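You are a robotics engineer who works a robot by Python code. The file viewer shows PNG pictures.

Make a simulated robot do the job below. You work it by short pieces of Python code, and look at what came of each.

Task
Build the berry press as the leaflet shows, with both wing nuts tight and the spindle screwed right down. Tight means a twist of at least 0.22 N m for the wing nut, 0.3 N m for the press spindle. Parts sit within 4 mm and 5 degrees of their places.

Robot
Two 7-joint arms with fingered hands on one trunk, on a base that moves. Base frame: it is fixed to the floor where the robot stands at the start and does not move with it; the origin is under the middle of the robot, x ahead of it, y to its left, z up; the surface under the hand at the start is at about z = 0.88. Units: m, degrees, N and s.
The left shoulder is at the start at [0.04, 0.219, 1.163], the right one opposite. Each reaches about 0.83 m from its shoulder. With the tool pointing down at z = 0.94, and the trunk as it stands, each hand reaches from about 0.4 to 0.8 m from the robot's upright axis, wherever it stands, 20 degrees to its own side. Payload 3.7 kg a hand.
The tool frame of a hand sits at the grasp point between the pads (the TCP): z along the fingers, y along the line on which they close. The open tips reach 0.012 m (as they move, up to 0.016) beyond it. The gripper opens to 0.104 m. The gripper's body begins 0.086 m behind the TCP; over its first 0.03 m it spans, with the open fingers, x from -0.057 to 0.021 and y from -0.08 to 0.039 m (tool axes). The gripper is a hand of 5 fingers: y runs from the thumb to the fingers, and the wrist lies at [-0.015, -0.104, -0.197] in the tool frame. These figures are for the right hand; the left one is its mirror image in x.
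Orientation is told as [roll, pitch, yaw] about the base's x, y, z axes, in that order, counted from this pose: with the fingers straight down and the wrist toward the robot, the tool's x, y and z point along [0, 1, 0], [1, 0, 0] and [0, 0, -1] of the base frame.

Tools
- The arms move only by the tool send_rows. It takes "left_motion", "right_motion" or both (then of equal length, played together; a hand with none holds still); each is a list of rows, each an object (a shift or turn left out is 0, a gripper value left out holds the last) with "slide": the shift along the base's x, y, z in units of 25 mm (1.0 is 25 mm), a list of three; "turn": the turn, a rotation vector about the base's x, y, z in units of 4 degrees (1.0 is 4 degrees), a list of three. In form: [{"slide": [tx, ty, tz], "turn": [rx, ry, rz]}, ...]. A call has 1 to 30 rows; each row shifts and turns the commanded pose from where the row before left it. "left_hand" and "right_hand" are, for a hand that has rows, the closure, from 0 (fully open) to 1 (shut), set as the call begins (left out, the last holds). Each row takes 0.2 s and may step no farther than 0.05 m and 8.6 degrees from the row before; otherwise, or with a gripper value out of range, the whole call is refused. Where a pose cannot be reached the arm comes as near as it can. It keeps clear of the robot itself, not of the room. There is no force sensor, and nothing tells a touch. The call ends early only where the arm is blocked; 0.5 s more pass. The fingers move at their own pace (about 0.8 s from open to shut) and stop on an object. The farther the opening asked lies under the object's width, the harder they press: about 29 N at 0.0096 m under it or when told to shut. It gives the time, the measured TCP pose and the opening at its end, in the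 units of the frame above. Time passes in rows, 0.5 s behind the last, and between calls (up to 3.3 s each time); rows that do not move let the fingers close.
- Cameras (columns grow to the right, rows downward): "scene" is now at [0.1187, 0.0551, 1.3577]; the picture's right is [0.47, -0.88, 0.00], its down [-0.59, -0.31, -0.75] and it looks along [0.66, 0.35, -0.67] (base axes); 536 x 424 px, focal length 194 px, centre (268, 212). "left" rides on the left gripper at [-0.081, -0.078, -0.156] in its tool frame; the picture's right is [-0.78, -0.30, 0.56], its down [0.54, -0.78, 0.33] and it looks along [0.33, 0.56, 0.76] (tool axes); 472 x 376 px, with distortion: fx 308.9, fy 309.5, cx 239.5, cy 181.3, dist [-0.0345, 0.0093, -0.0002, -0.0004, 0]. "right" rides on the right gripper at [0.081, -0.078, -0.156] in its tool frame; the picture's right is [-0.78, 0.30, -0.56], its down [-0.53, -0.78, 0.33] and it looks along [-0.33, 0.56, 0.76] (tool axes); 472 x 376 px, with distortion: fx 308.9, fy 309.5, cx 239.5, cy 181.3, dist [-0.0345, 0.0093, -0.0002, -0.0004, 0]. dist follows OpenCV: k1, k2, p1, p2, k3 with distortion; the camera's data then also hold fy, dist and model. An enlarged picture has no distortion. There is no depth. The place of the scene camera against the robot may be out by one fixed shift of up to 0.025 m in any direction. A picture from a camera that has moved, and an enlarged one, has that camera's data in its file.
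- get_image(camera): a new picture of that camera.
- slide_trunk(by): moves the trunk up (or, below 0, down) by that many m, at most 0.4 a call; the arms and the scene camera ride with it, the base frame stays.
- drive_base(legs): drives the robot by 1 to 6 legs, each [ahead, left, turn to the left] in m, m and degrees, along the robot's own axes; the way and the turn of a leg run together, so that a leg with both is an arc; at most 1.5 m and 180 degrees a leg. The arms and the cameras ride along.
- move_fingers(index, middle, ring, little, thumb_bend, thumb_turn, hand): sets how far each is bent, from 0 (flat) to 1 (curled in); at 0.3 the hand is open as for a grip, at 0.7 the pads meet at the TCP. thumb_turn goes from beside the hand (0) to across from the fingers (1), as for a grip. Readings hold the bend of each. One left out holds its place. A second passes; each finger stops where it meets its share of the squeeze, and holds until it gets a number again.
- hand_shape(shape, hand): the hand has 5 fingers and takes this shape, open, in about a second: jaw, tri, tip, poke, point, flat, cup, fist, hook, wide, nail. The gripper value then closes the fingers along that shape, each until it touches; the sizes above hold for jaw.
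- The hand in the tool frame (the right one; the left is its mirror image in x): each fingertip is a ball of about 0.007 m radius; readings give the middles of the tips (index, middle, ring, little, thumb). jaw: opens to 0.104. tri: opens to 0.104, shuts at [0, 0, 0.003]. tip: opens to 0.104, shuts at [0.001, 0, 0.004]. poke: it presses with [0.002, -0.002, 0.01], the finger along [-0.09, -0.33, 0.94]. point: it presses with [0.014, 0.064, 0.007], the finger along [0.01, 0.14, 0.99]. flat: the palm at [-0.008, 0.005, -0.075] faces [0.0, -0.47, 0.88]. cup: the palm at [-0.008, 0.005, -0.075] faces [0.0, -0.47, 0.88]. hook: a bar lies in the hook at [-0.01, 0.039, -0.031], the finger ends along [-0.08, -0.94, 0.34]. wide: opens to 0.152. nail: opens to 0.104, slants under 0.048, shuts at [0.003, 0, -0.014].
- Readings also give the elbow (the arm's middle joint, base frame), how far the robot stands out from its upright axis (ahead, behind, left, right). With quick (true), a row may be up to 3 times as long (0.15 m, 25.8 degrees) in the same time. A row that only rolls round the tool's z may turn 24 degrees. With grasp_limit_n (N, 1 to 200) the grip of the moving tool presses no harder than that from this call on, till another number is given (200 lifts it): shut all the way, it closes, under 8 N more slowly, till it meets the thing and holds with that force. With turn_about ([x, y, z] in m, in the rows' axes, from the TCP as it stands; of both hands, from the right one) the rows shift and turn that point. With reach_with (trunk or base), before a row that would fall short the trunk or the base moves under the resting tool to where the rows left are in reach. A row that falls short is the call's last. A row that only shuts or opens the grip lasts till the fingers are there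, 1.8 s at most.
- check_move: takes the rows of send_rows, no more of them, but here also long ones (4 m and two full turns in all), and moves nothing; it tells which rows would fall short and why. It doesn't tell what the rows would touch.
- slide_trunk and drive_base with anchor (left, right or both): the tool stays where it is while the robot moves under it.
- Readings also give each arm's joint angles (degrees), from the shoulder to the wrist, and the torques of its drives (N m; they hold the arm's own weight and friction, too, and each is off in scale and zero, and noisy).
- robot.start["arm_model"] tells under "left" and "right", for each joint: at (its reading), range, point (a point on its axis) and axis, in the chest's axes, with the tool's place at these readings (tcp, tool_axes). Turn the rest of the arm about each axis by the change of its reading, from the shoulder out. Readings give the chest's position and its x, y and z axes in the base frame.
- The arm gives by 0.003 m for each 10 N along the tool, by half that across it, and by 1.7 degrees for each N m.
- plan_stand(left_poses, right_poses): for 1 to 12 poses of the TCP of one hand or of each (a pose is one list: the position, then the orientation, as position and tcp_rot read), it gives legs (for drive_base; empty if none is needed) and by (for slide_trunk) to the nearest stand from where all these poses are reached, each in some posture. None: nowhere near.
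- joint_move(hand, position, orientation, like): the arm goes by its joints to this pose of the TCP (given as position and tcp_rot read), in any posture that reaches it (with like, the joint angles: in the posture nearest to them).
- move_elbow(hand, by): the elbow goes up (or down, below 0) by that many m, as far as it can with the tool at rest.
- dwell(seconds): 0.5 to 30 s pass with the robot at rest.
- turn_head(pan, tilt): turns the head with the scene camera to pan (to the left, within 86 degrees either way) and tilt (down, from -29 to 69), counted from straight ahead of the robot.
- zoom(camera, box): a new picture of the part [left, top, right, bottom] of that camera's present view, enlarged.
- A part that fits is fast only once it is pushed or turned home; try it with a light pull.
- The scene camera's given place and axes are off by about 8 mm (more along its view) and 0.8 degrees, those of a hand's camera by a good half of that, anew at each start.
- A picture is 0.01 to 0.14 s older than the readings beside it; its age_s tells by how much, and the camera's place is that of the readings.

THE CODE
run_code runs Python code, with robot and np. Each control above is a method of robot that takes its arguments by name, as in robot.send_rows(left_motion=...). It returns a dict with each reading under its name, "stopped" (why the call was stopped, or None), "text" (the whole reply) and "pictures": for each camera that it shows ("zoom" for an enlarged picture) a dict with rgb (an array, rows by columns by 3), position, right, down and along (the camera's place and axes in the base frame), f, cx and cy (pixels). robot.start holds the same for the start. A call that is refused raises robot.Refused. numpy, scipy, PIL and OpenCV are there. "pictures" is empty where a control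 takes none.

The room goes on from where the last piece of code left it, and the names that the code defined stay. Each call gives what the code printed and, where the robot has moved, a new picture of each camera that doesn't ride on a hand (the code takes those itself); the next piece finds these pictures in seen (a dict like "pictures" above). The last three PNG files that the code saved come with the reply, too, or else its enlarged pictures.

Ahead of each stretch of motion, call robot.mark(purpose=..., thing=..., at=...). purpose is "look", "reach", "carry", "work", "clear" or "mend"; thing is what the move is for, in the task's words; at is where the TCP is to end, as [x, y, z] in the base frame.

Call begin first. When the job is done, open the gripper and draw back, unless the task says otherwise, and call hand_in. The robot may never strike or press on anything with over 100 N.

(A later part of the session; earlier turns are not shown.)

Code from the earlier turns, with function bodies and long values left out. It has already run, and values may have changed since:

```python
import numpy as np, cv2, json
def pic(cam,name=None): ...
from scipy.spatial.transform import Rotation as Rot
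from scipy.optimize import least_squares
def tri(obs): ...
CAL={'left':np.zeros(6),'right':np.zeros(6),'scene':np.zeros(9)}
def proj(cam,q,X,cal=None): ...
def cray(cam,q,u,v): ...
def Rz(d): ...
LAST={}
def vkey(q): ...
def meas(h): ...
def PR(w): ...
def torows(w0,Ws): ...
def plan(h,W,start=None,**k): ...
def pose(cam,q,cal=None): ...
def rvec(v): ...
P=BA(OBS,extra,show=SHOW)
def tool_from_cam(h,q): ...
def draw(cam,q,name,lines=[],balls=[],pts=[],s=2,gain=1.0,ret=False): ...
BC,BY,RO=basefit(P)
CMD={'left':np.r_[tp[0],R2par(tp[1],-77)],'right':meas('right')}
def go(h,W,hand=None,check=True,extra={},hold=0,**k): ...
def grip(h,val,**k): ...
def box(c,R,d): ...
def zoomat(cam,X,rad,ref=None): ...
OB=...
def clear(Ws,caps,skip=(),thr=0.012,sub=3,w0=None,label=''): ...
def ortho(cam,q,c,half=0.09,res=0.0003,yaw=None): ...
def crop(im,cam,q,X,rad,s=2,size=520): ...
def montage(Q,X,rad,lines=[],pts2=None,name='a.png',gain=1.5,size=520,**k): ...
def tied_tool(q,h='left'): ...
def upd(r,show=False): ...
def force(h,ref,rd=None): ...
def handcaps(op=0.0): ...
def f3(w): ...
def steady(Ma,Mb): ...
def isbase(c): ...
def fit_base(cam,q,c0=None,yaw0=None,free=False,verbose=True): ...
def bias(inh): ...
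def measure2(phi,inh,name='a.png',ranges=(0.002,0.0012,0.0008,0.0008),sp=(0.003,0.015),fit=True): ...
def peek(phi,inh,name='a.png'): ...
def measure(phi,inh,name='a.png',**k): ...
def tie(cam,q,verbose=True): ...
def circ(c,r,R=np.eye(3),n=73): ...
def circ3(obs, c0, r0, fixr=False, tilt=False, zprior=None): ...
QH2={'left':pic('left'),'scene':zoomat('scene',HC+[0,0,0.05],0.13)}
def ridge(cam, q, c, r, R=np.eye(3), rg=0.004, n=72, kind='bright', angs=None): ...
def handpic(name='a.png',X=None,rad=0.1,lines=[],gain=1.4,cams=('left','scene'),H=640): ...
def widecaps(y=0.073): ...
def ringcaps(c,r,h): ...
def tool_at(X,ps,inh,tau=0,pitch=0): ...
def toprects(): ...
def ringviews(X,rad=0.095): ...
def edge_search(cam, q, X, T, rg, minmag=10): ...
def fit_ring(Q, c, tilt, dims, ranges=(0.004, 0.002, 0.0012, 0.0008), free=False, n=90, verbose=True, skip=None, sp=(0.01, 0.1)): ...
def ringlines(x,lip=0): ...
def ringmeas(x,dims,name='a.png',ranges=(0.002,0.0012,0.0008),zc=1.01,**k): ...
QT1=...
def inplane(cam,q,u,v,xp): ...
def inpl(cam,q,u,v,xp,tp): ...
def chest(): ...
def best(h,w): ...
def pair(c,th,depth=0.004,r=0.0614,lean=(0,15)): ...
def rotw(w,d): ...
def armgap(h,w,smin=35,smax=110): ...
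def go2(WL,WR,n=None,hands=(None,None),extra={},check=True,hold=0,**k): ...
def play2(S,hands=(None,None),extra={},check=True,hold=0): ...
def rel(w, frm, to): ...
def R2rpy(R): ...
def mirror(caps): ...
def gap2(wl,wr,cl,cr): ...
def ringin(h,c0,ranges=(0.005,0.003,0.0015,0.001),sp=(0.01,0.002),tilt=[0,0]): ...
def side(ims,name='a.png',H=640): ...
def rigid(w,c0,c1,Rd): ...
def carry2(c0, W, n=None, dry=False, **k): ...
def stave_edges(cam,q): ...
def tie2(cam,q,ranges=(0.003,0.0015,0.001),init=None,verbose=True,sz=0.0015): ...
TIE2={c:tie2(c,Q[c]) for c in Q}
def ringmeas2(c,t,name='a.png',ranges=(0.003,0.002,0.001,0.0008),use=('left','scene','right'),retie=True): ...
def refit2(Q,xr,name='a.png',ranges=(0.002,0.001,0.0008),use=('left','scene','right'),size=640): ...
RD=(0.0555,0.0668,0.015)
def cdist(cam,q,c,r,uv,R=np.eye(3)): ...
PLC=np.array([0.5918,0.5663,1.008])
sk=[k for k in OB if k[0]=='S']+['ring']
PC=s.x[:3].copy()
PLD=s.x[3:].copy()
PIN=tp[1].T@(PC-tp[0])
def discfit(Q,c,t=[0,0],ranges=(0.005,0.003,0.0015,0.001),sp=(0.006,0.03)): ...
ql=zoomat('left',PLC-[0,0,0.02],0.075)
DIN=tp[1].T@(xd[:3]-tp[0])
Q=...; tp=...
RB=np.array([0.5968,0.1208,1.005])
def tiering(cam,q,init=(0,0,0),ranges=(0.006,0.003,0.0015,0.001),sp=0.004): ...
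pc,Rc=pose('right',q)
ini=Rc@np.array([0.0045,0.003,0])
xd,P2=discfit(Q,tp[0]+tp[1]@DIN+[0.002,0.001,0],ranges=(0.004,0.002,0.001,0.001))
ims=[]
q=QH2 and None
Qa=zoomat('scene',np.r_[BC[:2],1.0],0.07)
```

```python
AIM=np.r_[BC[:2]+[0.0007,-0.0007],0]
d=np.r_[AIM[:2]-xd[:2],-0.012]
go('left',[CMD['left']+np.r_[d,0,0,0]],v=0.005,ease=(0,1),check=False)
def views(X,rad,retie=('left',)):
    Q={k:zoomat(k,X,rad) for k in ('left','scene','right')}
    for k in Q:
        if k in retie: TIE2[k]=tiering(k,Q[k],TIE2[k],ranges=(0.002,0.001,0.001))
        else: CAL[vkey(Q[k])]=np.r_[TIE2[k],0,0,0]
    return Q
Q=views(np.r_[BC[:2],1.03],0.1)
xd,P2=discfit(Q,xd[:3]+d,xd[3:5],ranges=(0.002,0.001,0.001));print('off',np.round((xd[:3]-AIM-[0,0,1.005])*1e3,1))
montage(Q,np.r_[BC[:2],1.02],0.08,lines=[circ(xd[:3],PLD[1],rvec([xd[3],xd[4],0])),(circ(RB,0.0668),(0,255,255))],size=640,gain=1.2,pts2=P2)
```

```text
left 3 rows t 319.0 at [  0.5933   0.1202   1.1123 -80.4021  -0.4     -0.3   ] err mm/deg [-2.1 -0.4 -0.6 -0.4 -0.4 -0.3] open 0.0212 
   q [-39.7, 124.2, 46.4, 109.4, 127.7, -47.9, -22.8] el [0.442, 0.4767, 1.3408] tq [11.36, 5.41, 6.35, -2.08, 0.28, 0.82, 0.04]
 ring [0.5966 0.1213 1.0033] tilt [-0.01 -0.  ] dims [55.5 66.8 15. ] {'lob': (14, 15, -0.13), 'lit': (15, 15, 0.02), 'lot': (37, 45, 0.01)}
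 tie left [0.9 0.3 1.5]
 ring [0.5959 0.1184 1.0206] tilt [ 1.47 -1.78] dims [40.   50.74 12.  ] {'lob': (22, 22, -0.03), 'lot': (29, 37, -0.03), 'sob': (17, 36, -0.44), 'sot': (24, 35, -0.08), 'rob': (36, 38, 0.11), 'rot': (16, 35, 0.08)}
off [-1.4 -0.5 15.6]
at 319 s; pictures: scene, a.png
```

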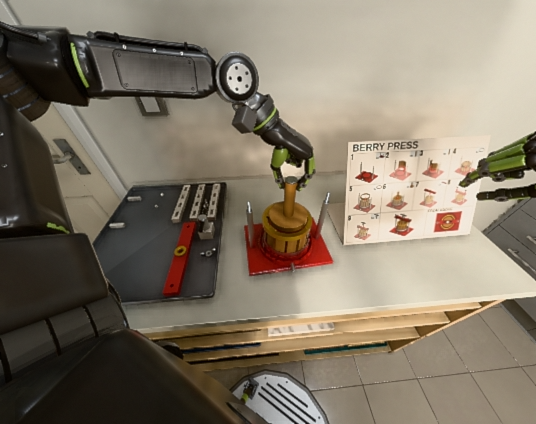

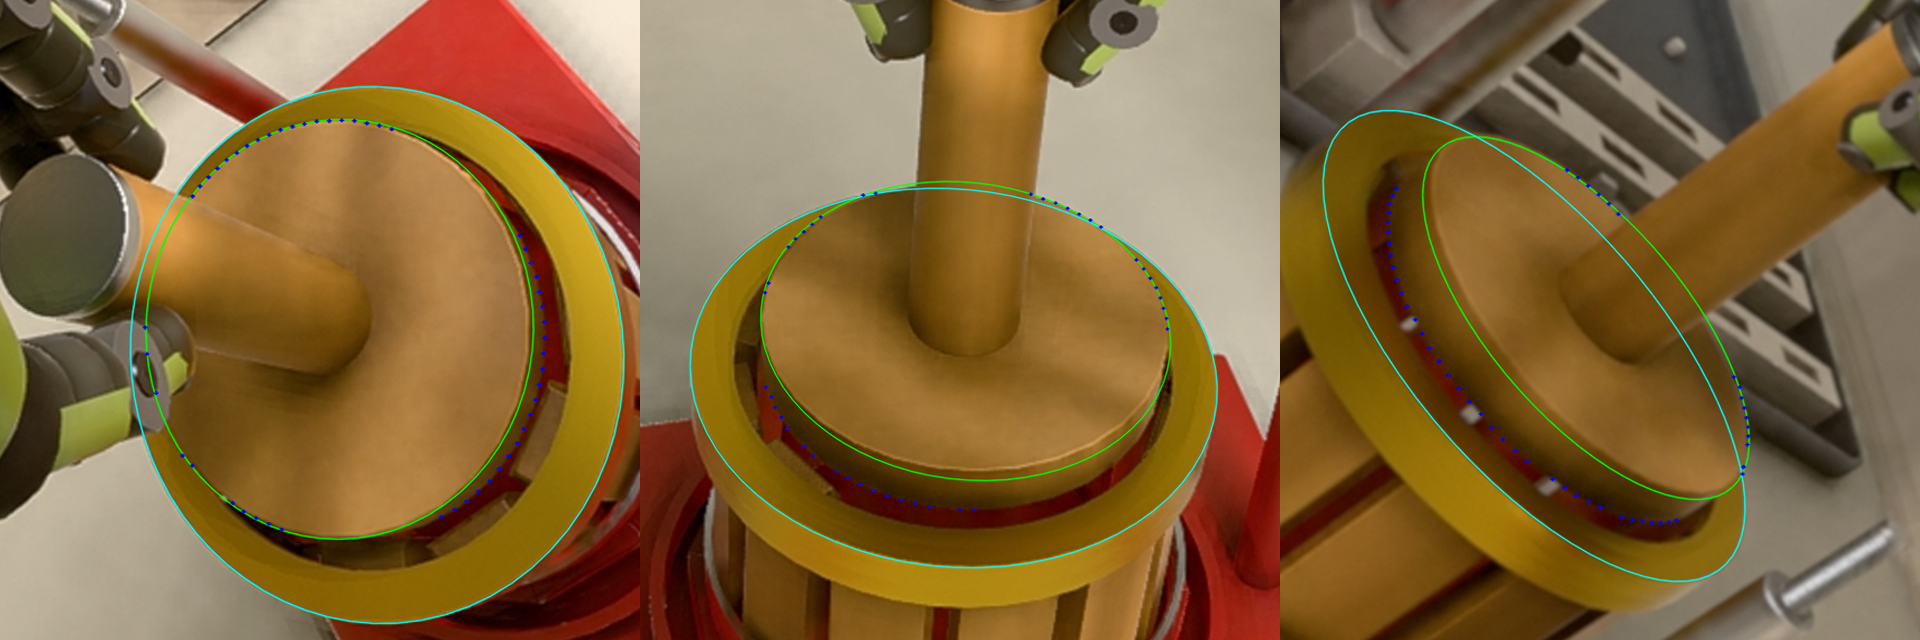

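```python
xd,P2=fit_ring(Q,xd[:3]+[0.001,0,0.001],[0,0],(0.0503,0.0507,0.014),ranges=(0.002,0.0012,0.001),sp=(0.004,0.03),free=True,skip=lambda cam,kind,a:kind=='ib')
n=rvec([xd[3],xd[4],0])[:,2];b=xd[:3]-n*xd[7];print('bottom off',np.round((b-AIM-[0,0,1.005])*1e3,1));DD=tuple(xd[5:8])
montage(Q,np.r_[BC[:2],1.02],0.08,lines=ringlines(xd)+[(circ(RB,0.0668),(0,255,255))],size=640,gain=1.2,pts2=P2)
```

```text
ring [0.5959 0.1188 1.0218] tilt [ 0.53 -0.78] dims [50.36 50.27 14.54] {'lob': (23, 23, -0.0), 'lit': (23, 23, 0.06), 'lot': (30, 37, -0.0), 'sob': (30, 36, -0.33), 'sit': (34, 35, -0.23), 'sot': (26, 33, 0.03), 'rob': (38, 38, 0.19), 'rit': (36, 38, 0.06), 'rot': (23, 36, 0.03)}
bottom off [-1.1 -0.   2.2]
at 319 s; pictures: a.png
```

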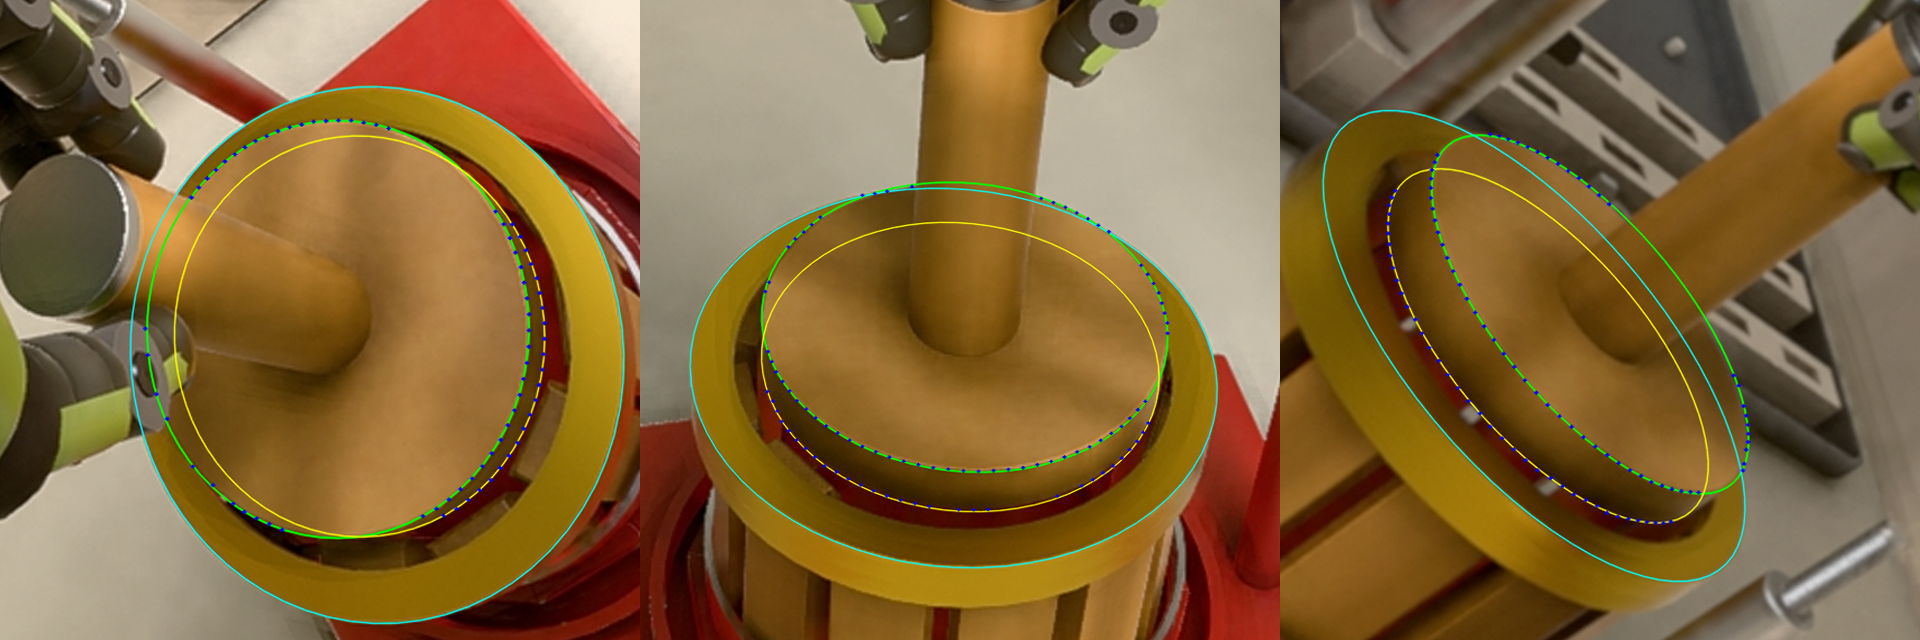

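```python
ref=dict(LAST);w0=CMD['left'].copy();zb=1.0072
Ws=[w0+[0.0009,0,-dz,0,0,0] for dz in (0.001,0.004,0.008,0.012,0.017)]
upd(robot.send_rows(left_motion=torows(w0,Ws)));CMD['left']=Ws[-1];F=force('left',ref);print('F',F,meas('left')-CMD['left'])
Q=views(np.r_[BC[:2],1.03],0.1);xd,P2=fit_ring({'left':Q['left']},xd[:3]+[0.0009,0,-0.017],xd[3:5],DD,ranges=(0.002,0.001),sp=(0.004,0.03),skip=lambda cam,kind,a:kind in('ib','ob'))
montage(Q,np.r_[BC[:2],1.02],0.08,lines=[circ(xd[:3],0.0503)],size=640,gain=1.3)
```

```text
F [ 0.1634 -0.2509  0.0718] [-0.0026 -0.0013 -0.0005 -0.4026 -0.5    -0.3   ]
 ring [0.5968 0.1185 1.0054] tilt [-0. -0.] dims [55.5 66.8 15. ] {'lob': (15, 15, -0.04), 'lit': (11, 15, 0.12), 'lot': (38, 48, 0.01)}
 tie left [0.8 2.7 1. ]
 ring [0.5966 0.1189 1.0046] tilt [ 0.09 -0.74] dims [50.36 50.27 14.54] {'lit': (23, 23, -0.01), 'lot': (34, 37, 0.02)}
at 320 s; pictures: scene, a.png
```

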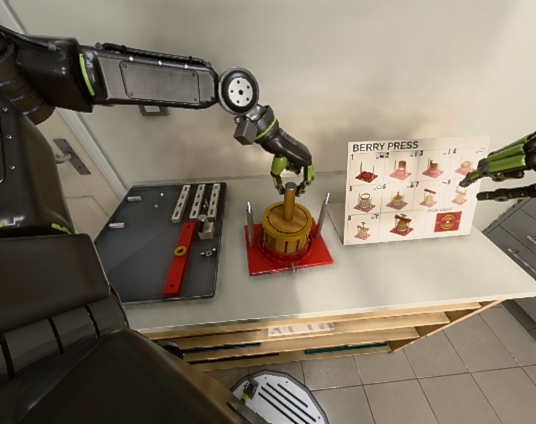

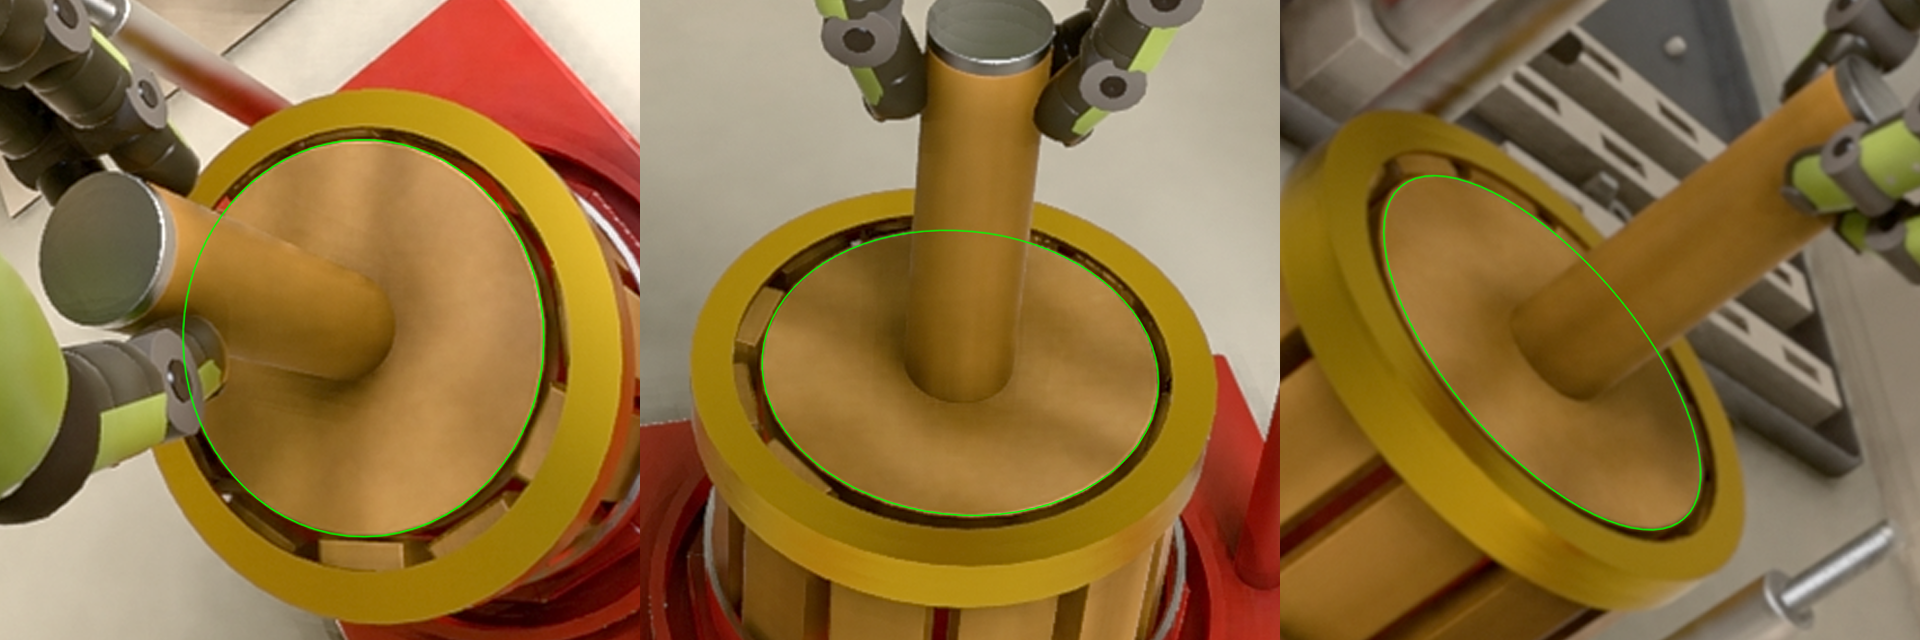

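```python
ref=dict(LAST);w0=CMD['left'].copy()
Ws=[w0+[0,0.0007*min(1,dz/0.04),-dz,0,0,0] for dz in (0.005,0.015,0.028,0.041,0.053,0.061,0.066,0.069,0.0715,0.0735)]
clear(Ws,handcaps(0.015),thr=0.025)
upd(robot.send_rows(left_motion=torows(w0,Ws)));CMD['left']=Ws[-1];F=force('left',ref);print('F',F,meas('left')-CMD['left'],LAST['left_fingertips'])
Q=views(np.r_[BC[:2],1.0],0.1);tp=tied_tool(Q['left']);top=tp[0]+tp[1]@PIN;print('top if no slip',top)
montage(Q,np.r_[BC[:2],1.0],0.085,lines=[circ(top,0.0144),circ(top-[0,0,0.107],0.0503)],size=640,gain=1.5)
```

```text
near (mm,row,part): {'S77': (23.0, 9.0, 12.0), 'S107': (21.4, 9.0, 12.0), 'ring': (5.4, 9.0, 12.0)}
F [-0.1904 -0.223  -5.8326] [-0.0017 -0.0017  0.0017 -0.4017 -0.5    -0.2   ] [[-0.0093, 0.017, 0.0047], [0.0089, 0.0176, 0.0026], [0.0259, -0.0034, -0.0654], [0.037, -0.0051, -0.0707], [-0.0007, -0.0176, 0.0023]]
 ring [0.5965 0.122  1.0044] tilt [-0.01 -0.01] dims [55.5 66.8 15. ] {'lob': (16, 19, -0.05), 'lit': (17, 19, 0.16), 'lot': (36, 39, 0.01)}
 tie left [1.1 1.4 1.6]
top if no slip [0.5964 0.1206 1.0396]
at 323 s; pictures: scene, a.png
```

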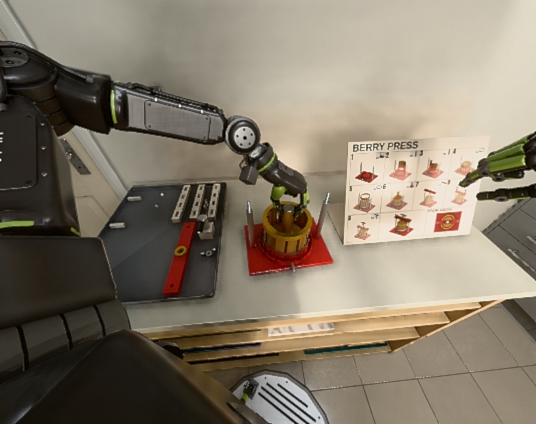

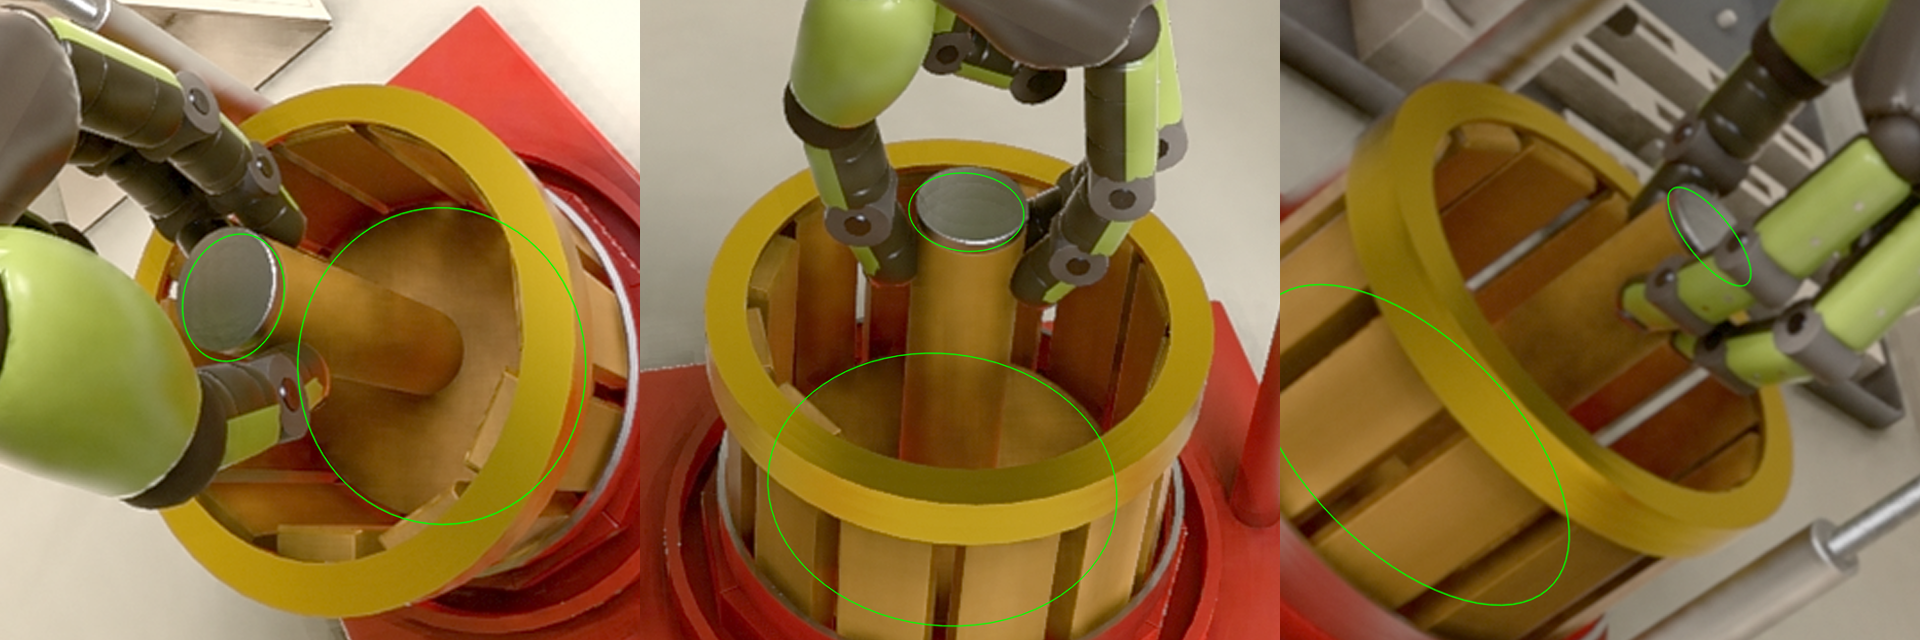

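```python
robot.mark(purpose='clear',thing='press plate',at=f3(CMD['left']+[0,0,0.08,0,0,0]))
grip('left',0.55)
OB['stem']=('cyl',np.r_[BC[:2],1.041],0.0145,0.92,1.041)
cb=(P['hf']+P['hn'])/2
qs=zoomat('scene',cb,0.13);CAL[vkey(qs)]=np.r_[TIE2['scene'],0,0,0];QB=qs
draw('scene',qs,'a.png',pts=[P['hf'],P['hn'],P['bush']],gain=1.4);draw('left',QT1['bar'],'b.png',pts=[P['hf'],P['hn'],P['bush']],gain=1.3);print(P['hf'],P['hn'],P['bush'])
```

```text
t 324.1 open 0.0473 tips [[-0.0083, 0.0319, 0.0043], [0.0097, 0.0315, 0.0038], [0.0248, -0.0059, -0.0574], [0.036, -0.008, -0.0616], [0.0007, -0.0322, 0.0026]] err [-1.8 -1.1 -0.4 -0.4 -0.5 -0.3]
[0.6091 0.4375 0.9057] [0.4148 0.392  0.9057] [0.5111 0.414  0.9141]
at 324 s; pictures: scene, a.png, b.png
```

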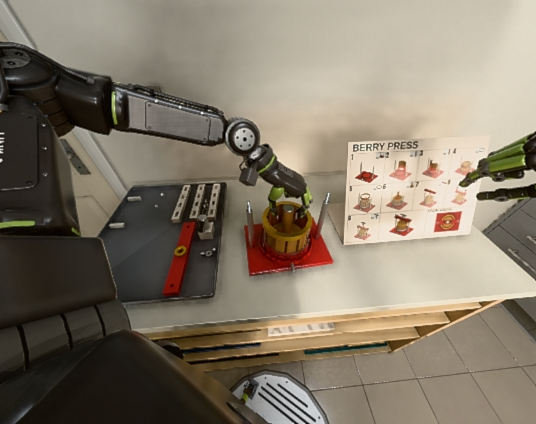

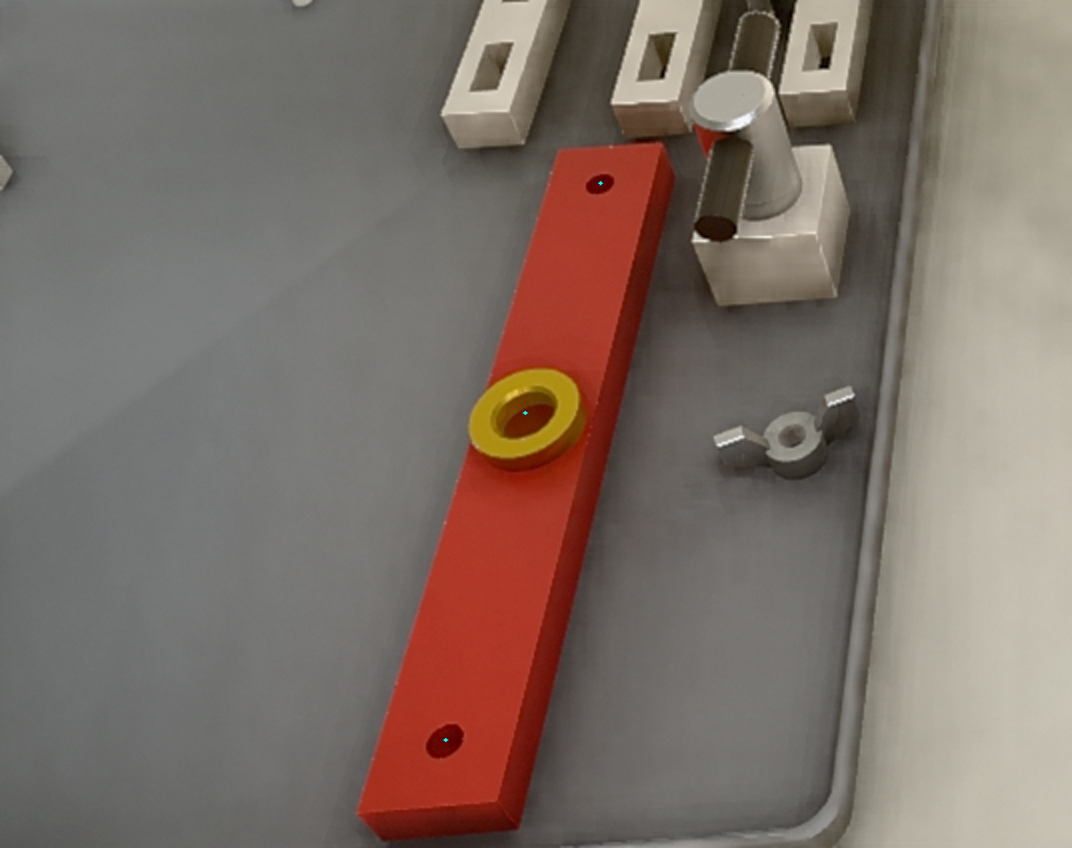

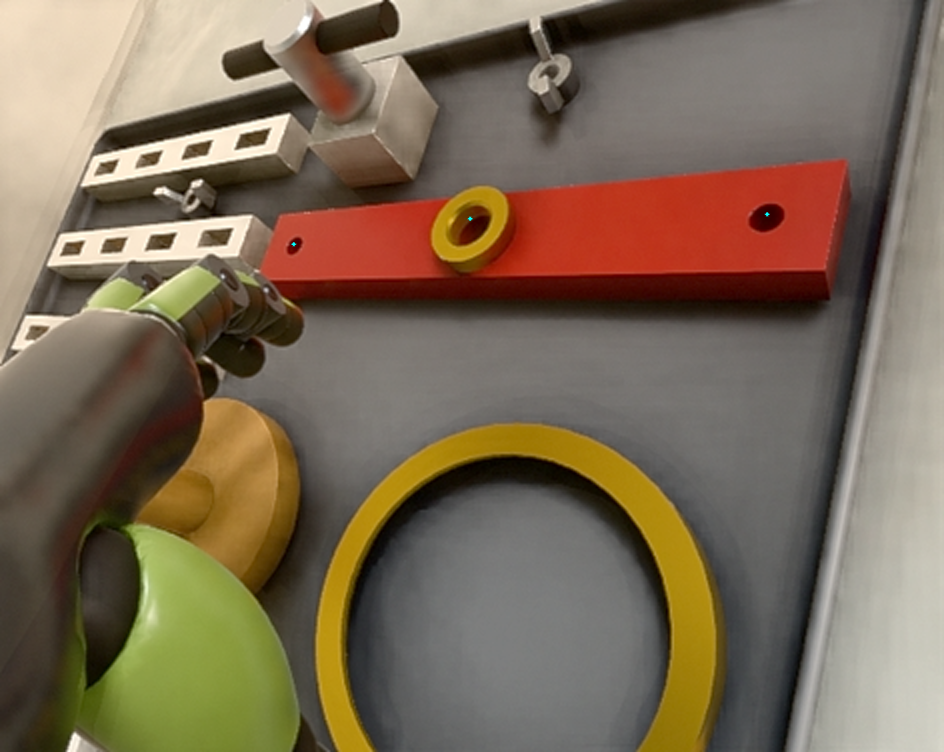

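```python
def bar_corners(c,R,D): return {(a,b,z):c+R@[a*D[0]/2,b*D[1]/2,-z*D[2]] for a in (1,-1) for b in (1,-1) for z in (0,1)}
obs=[('scene',QB,{(1,1,0):(557,150),(1,-1,0):(662,143),(-1,-1,0):(503,799),(-1,1,0):(358,813),(1,-1,1):(675,180),(-1,-1,1):(520,828),(-1,1,1):(382,841)}),
     ('left',QT1['bar'],{(1,-1,0):(280,214),(-1,-1,0):(848,160),(-1,1,0):(826,270),(-1,1,1):(831,298),(-1,-1,1):(852,185)})]
def res(x):
    C=bar_corners(x[:3],Rz(x[3]),x[4:7]);return np.concatenate([proj(cam,q,C[k])[0]-np.array(uv)/2 for cam,q,d in obs for k,uv in d.items()])
s=least_squares(res,np.r_[cb,13.2,0.24,0.036,0.018],x_scale=[1e-3]*3+[1]+[1e-3]*3);print(np.round(s.x,4),np.round(np.std(s.fun),2));BAR=s.x
ims=[]
for k,X in (('scene',P['hn']),('scene',P['hf']),('scene',P['bush'])):
    q=zoomat(k,X,0.02);CAL[vkey(q)]=np.r_[TIE2[k],0,0,0];ims.append(crop(draw(k,q,None,lines=[circ(X,0.0045)],gain=1.6,ret=True),k,q,X,0.022,size=420))
ims2=[]
for k in ('scene','right'):
  for X in (P['shL'],P['shR']):
    q=zoomat(k,X+[0,0,0.015],0.03);CAL[vkey(q)]=np.r_[TIE2[k],0,0,0];ims2.append(crop(draw(k,q,None,lines=[circ(X,0.008),circ(X+[0,0,0.03],0.004)],gain=1.0,ret=True),k,q,X+[0,0,0.015],0.026,size=450))
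side(ims,'a.png',420);side(ims2,'b.png',450)
```

```text
[ 0.5118  0.415   0.9046 13.4011  0.2348  0.0366  0.0166] 0.9
at 324 s; pictures: a.png, b.png
```

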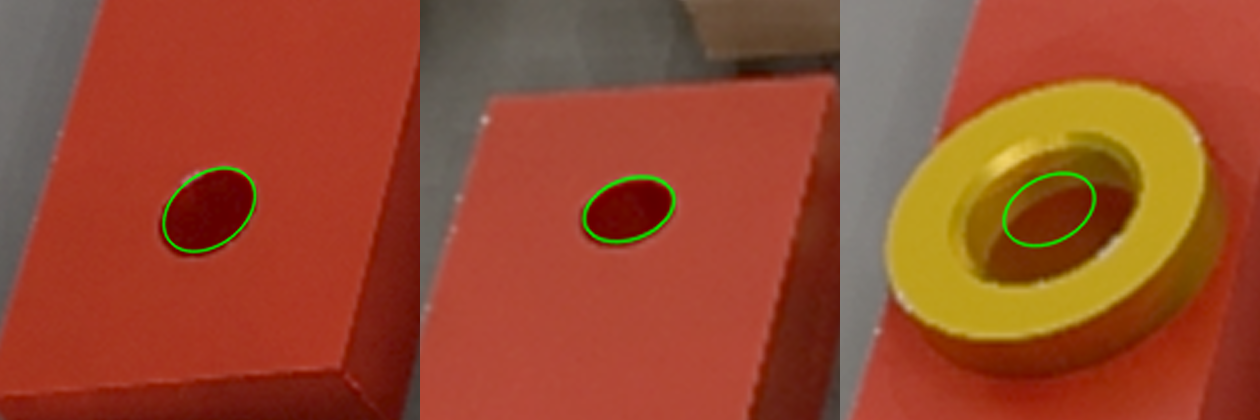

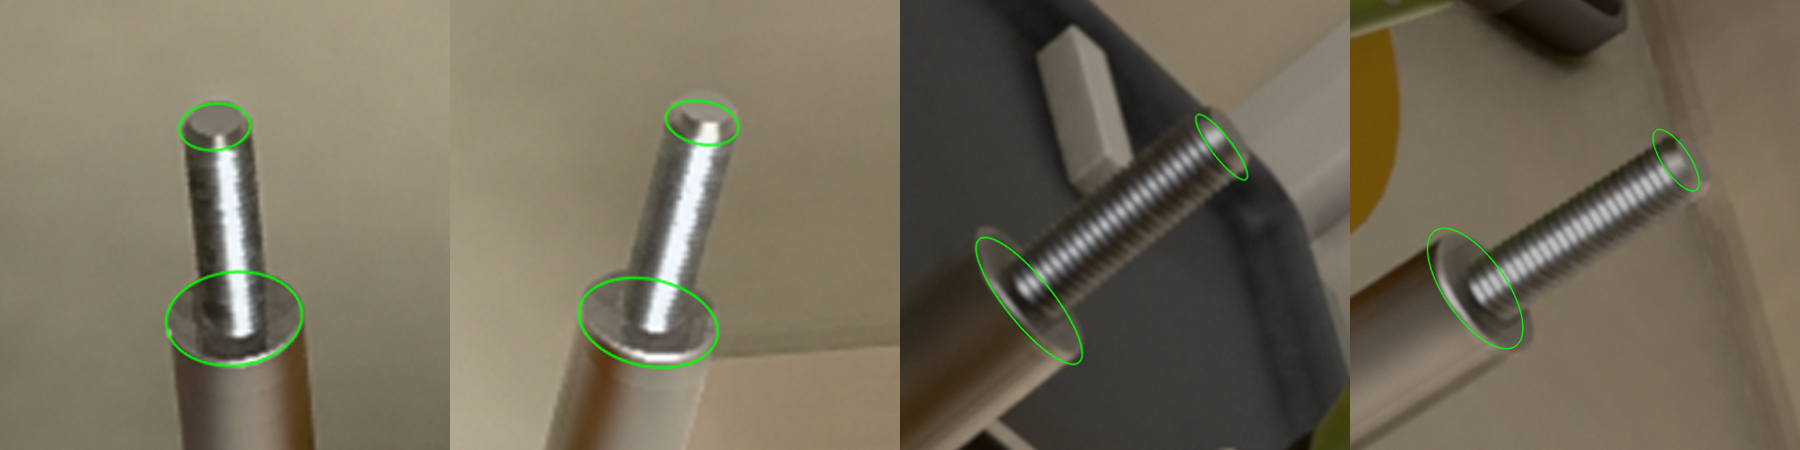

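```python
def cropray(k,X,rad,size,u,v,zr):
    q=zoomat(k,X,zr);CAL[vkey(q)]=np.r_[TIE2[k],0,0,0];p,R=pose(k,q);c=proj(k,q,X)[0];r=rad*q['f']/((X-p)@R[:,2])
    return cray(k,q,c[0]+(u-size/2)/(size/2)*r,c[1]+(v-size/2)/(size/2)*r)
TIPS={}
for n,X,a,b in (('L',P['shL'],(216,121),(333,140)),('R',P['shR'],(254,107),(338,161))):
    X=X+[0,0,0.015];TIPS[n],e=tri([cropray('scene',X,0.026,450,*a,0.03),cropray('right',X,0.026,450,*b,0.03)]);print(n,np.round(TIPS[n],4),np.round(e,4))
print(np.linalg.norm(TIPS['L']-TIPS['R']),(TIPS['L']+TIPS['R'])/2,np.degrees(np.arctan2(*(TIPS['L']-TIPS['R'])[[1,0]])))
OB['spindle']=('cyl',P['sp'],0.013,0.885,0.966);OB['handle']=('box',np.r_[P['sp'][:2],0.954],Rz(13),[0.085,0.012,0.012]);OB['block']=('box',np.r_[P['sp'][:2],0.904],Rz(13),[0.042,0.042,0.034])
OB['wn1']=('cyl',P['wn1'],0.021,0.885,0.91)
CB=BAR[:3].copy();w0=CMD['left'].copy();wb=np.r_[CB[:2]+[0.002,0.0],CB[2]-0.0075+0.0035,-76.6+0.4,0.4,0.2];hov=wb+[0,0,0.04,0,0,0]
W=[w0+[0,0,0.09,0,0,0],np.r_[0.55,0.32,1.11,-78,0,0],wb+[0,0,0.11,0,0,0],hov]
rows,Ws=plan('left',W,start=w0,rad=[0.025,0.08,0.04],v=0.045,ease=(2,3));o=clear(np.vstack([Ws,wb]),handcaps(0.025),thr=0.025,skip=['table','ring','stem']+sk);print(armgap('left',wb))
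if min([v[0] for v in o.values()]+[99])>6:
    robot.mark(purpose='reach',thing='crossbar',at=f3(wb));go('left',W,rad=[0.025,0.08,0.04],v=0.045,ease=(2,3),hand=0.48)
    ql=pic('left');tp=tool_from_cam('left',ql)
    draw('left',ql,'a.png',lines=box(CB-[0,0,BAR[6]/2],Rz(BAR[3]),BAR[4:7]),gain=1.3)
    Q={k:zoomat(k,np.r_[BC[:2],1.0],0.1) for k in ('scene','right')}
    for k in Q: CAL[vkey(Q[k])]=np.r_[TIE2[k],0,0,0]
    montage(Q,np.r_[BC[:2],1.0],0.09,lines=[circ(np.r_[BC[:2],1.041],0.014)],size=600,name='b.png',gain=1.3)
```

```text
L [0.567  0.215  1.0781] [0.0003 0.0003]
R [0.6273 0.0247 1.0778] [0.0003 0.0003]
0.19961153493997436 [0.5972 0.1199 1.078 ] 107.5979989856152
 near (mm,row,part): {'rodL': (22.3, 5.0, 2.0), 'handle': (24.0, 14.0, 3.0), 'wn1': (13.6, 14.0, 1.0)}
(33, (0.021, 'table', 35))
left 14 rows t 327.4 at [  0.5107   0.4148   0.9396 -76.3997  -0.1      0.2   ] err mm/deg [-3.1 -0.2 -1.  -0.2 -0.5  0. ] open 0.0528 
   q [-30.0, 48.0, 52.3, 114.5, 94.1, -96.3, -56.2] el [0.2306, 0.5542, 1.0248] tq [0.76, 9.67, 5.11, 2.87, 0.74, 0.38, 0.1]
at 327 s; pictures: scene, a.png, b.png
```

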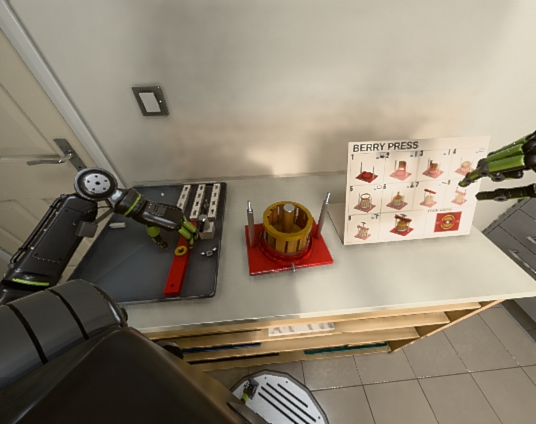

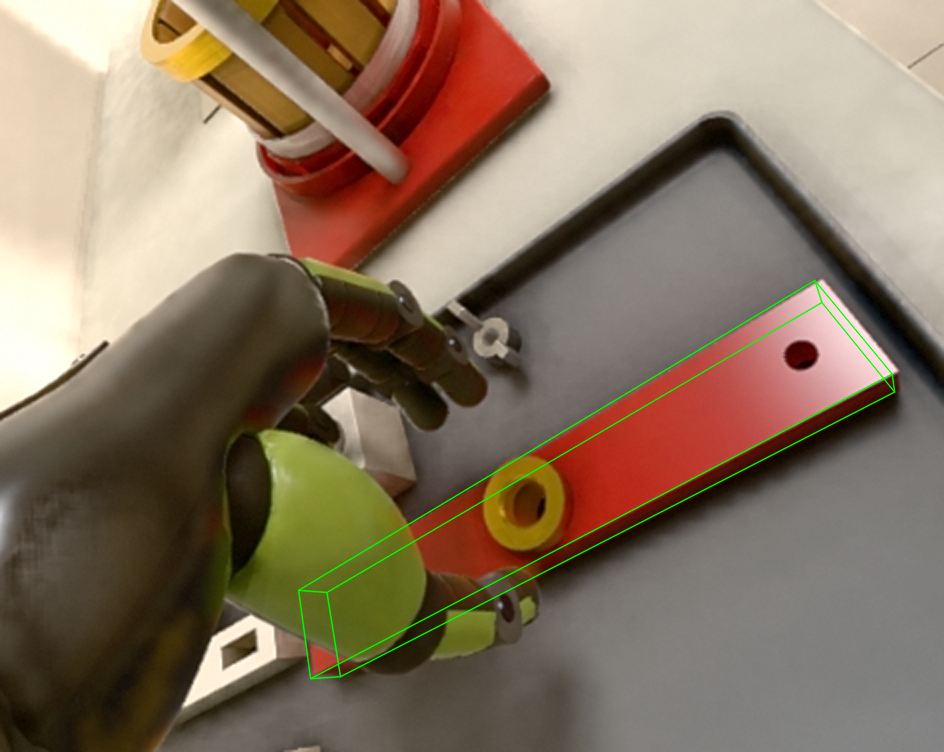

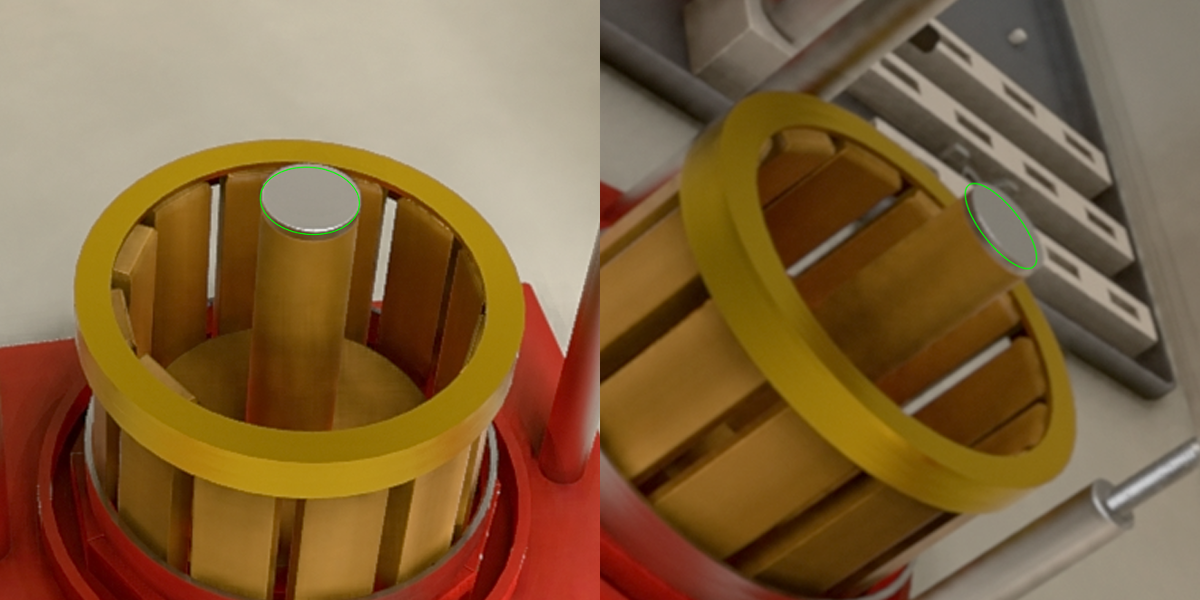

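```python
QW1={'left':zoomat('left',P['wn1'],0.03),'scene':zoomat('scene',P['wn1'],0.03)};CAL[vkey(QW1['scene'])]=np.r_[TIE2['scene'],0,0,0]
obs={(-1,-1,0):(822,280),(-1,1,0):(898,372),(-1,1,1):(897,394),(1,1,1):(312,679)}
def res(x):
    C=bar_corners(x[:3],Rz(x[3]),BAR[4:7]);return np.r_[np.concatenate([proj('left',ql,C[k])[0]-np.array(uv)/2 for k,uv in obs.items()]),proj('left',ql,x[:3]+Rz(x[3])@[-0.1,0,0])[0]-np.array([801,355])/2,proj('left',ql,x[:3]+[0,0,0.0065])[0]-np.array([524,503])/2,(x[2]-0.9046)*1000]
s=least_squares(res,BAR[:4],x_scale=[1e-3]*3+[1]);print(np.round(s.x,4),np.std(s.fun));e=s.x[:3]-tp[0];print(e)
wb=CMD['left']+np.r_[e[:2],e[2]-0.0075+0.0035,s.x[3]-90-meas('left')[3],0,0]+np.r_[PR(CMD['left'])[1]@[0,0.001,0],0,0,0]
go('left',[wb+[0,0,0.02,0,0,0],wb],v=0.014,rad=0.01,ease=(1,2),check=False);REF=dict(LAST)
ql=pic('left');tp=tool_from_cam('left',ql);e=tp[1].T@(s.x[:3]-tp[0]);print('bar top centre in tool',np.round(e,4));CB=s.x[:3].copy();CBY=s.x[3]
if abs(e[0])<0.003 and abs(e[1])<0.004:
    grip('left',1.0,grasp_limit_n=18);print(force('left',REF))
    robot.mark(purpose='carry',thing='crossbar',at=f3(np.r_[BC[:2],1.06]))
    w0=CMD['left'].copy();Ws=[w0+[0,0,dz,0,0,0] for dz in (0.0015,0.004,0.008,0.012,0.015)];upd(robot.send_rows(left_motion=torows(w0,Ws)));CMD['left']=Ws[-1]
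    print(force('left',REF),meas('left')-CMD['left'],LAST['left_opening'],LAST['left_fingertips'])
ql=pic('left');tp=tool_from_cam('left',ql);qs=zoomat('scene',CB,0.13);CAL[vkey(qs)]=np.r_[TIE2['scene'],0,0,0]
L=box(CB+[0,0,0.015-BAR[6]/2],Rz(CBY),BAR[4:7]);side([draw('left',ql,None,lines=L,gain=1.3,ret=True),draw('scene',qs,None,lines=L,gain=1.3,ret=True)])
```

```text
[ 0.5112  0.4159  0.9097 12.6341] 3.4469042506857006
[ 0.0004  0.0019 -0.0313]
left 5 rows t 328.8 at [  0.5124   0.4152   0.9046 -77.3002   0.1      0.1   ] err mm/deg [-2.  -0.7 -0.7 -0.1 -0.3 -0.1] open 0.0528 
   q [-30.2, 45.8, 48.0, 112.0, 91.1, -93.6, -61.2] el [0.222, 0.5479, 1.014] tq [0.83, 9.33, 4.56, 3.12, 0.64, 0.45, -0.02]
bar top centre in tool [ 0.0002 -0.0017 -0.0027]
t 330.1 open 0.0312 tips [[-0.009, 0.0234, 0.0036], [0.0089, 0.023, 0.0035], [0.0249, -0.0062, -0.0573], [0.0362, -0.0076, -0.063], [0.0004, -0.0234, 0.0031]] err [-1.8 -0.5 -1.2 -0.1 -0.3 -0.1]
[-0.2808 -0.2522  1.8479]
[-0.7152  0.4568  5.51  ] [-0.0012 -0.001  -0.0012 -0.134  -0.3    -0.1   ] 0.029 [[-0.0079, 0.0238, 0.0041], [0.0087, 0.0229, 0.0035], [0.0253, -0.0052, -0.0654], [0.0365, -0.0063, -0.0701], [0.0004, -0.0234, 0.0031]]
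at 332 s; pictures: scene, a.png
```

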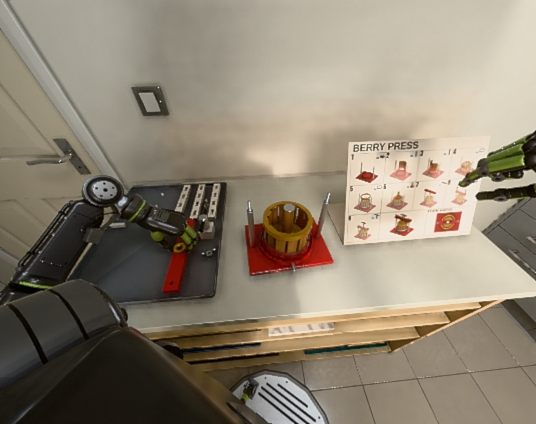

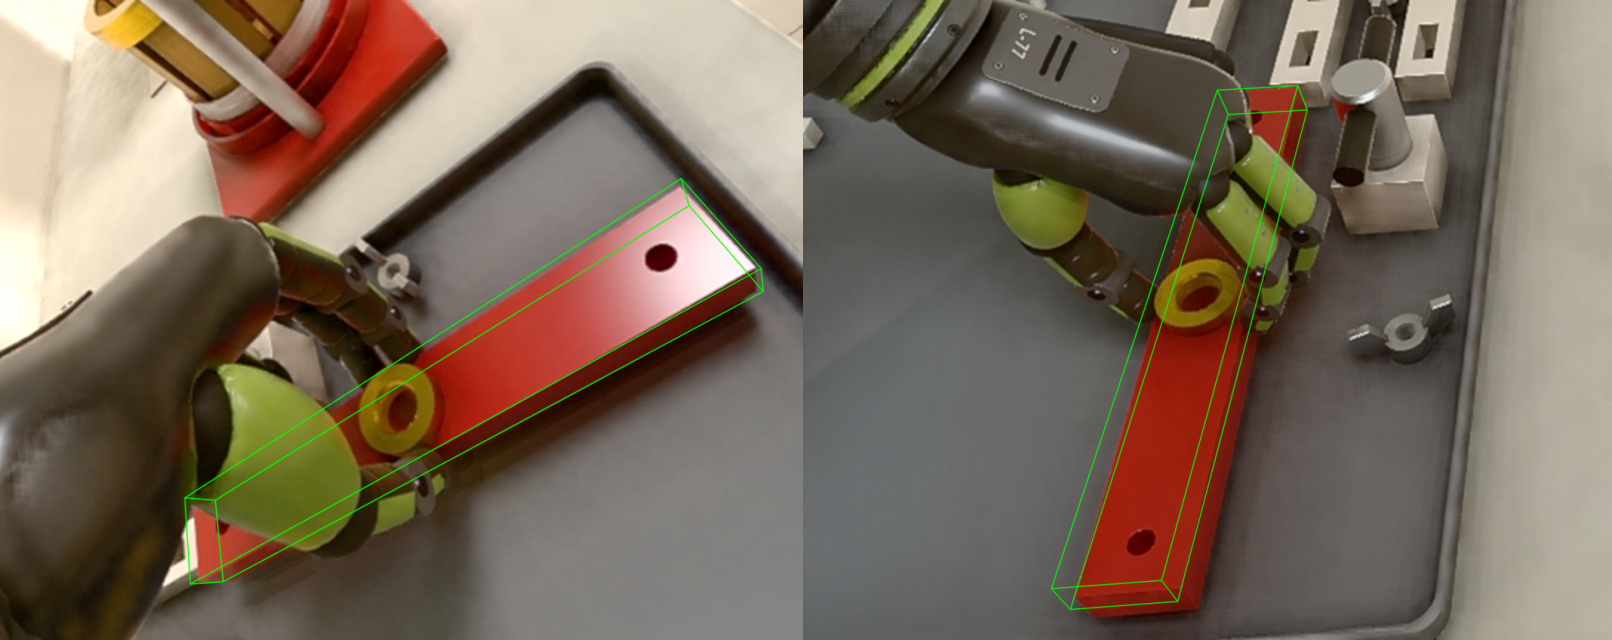

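```python
BD=np.array([0.235,0.0362,0.0168])
def bar_model(cam,q,c,R):
    # c: centre of top face. returns points (bar frame), tangents
    pc=R.T@(pose(cam,q)[0]-c);X=[];T=[];ex,ey,ez=np.eye(3)
    for b in (1,-1):
        for s in np.linspace(-0.112,0.112,33):
            X.append([s,b*BD[1]/2,0]);T.append(ex)
            if pc[1]*b>BD[1]/2+0.01: X.append([s,b*BD[1]/2,-BD[2]]);T.append(ex)
        for s in np.linspace(-0.014,0.014,8):
            X.append([b*BD[0]/2,s,0]);T.append(ey)
            if pc[0]*b>BD[0]/2+0.01: X.append([b*BD[0]/2,s,-BD[2]]);T.append(ey)
        for a in np.linspace(0,2*np.pi,16,endpoint=False): X.append([b*0.1+0.0046*np.cos(a),0.0046*np.sin(a),0]);T.append([-np.sin(a),np.cos(a),0])
    return np.array(X),np.array(T,float)
def fit_bar(Q,c,R,ranges=(0.005,0.003,0.0015,0.001),sp=(0.008,0.08),verbose=True):
    c0,R0=c.copy(),R.copy()
    for rg in ranges:
        O=[]
        for cam,q in Q.items():
            X,T=bar_model(cam,q,c,R);E=edge_search(cam,q,c+X@R.T,T@R.T,rg,minmag=9)
            if E: O.append((cam,q,X[[e[0] for e in E]],np.array([e[1] for e in E]),np.array([e[2] for e in E]),np.linalg.norm(pose(cam,q)[0]-c)/q['f']))
        rr=lambda x:[((proj(cam,q,c+x[:3]+X@(rvec(x[3:])@R).T)-uv)*nn).sum(1)*s for cam,q,X,uv,nn,s in O]
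        e0=np.r_[c-c0,Rot.from_matrix(R@R0.T).as_rotvec()];pr=np.r_[[sp[0]]*3,[sp[1]]*3]
        s=least_squares(lambda x:np.r_[np.concatenate(rr(x))/max(0.0002,rg/6),(x+e0)/pr],np.zeros(6),loss='cauchy',x_scale=[1e-3]*3+[1e-2]*3);r=rr(s.x);c=c+s.x[:3];R=rvec(s.x[3:])@R
    P2={o[0]:list(o[3][np.abs(ri)<0.0005]) for o,ri in zip(O,r)}
    if verbose: print(' bar',np.round(c,4),'yaw,pitch,roll',np.round(Rot.from_matrix(R).as_euler('ZYX',degrees=True),2),{o[0]:(int((np.abs(ri)<0.0005).sum()),len(ri)) for o,ri in zip(O,r)})
    return c,R,P2
def barlines(c,R): return box(c-R[:,2]*BD[2]/2,R,BD)+[circ(c+R[:,0]*b*0.1,0.0046,R,25) for b in (1,-1)]
Q={'left':ql,'scene':qs};cb,Rb_,P2=fit_bar(Q,np.array([0.5118,0.415,0.9046+0.014]),Rz(13.2))
TT=np.array(LAST['left_fingertips'])@tp[1].T+tp[0];print('tips in bar frame',np.round((TT[[0,1,4]]-cb)@Rb_*1e3,1))
montage(Q,cb,0.13,lines=barlines(cb,Rb_),pts2=P2,size=800,gain=1.3,balls=[(t,0.007) for t in TT[[0,1,4]]])
```

```text
bar [0.5121 0.4146 0.9181] yaw,pitch,roll [13.91 -1.09 -0.22] {'left': (63, 119), 'scene': (89, 128)}
tips in bar frame [[ -8.5 -24.   -2.3]
 [  8.1 -23.5  -2. ]
 [  0.8  23.   -1.5]]
at 332 s; pictures: a.png
```

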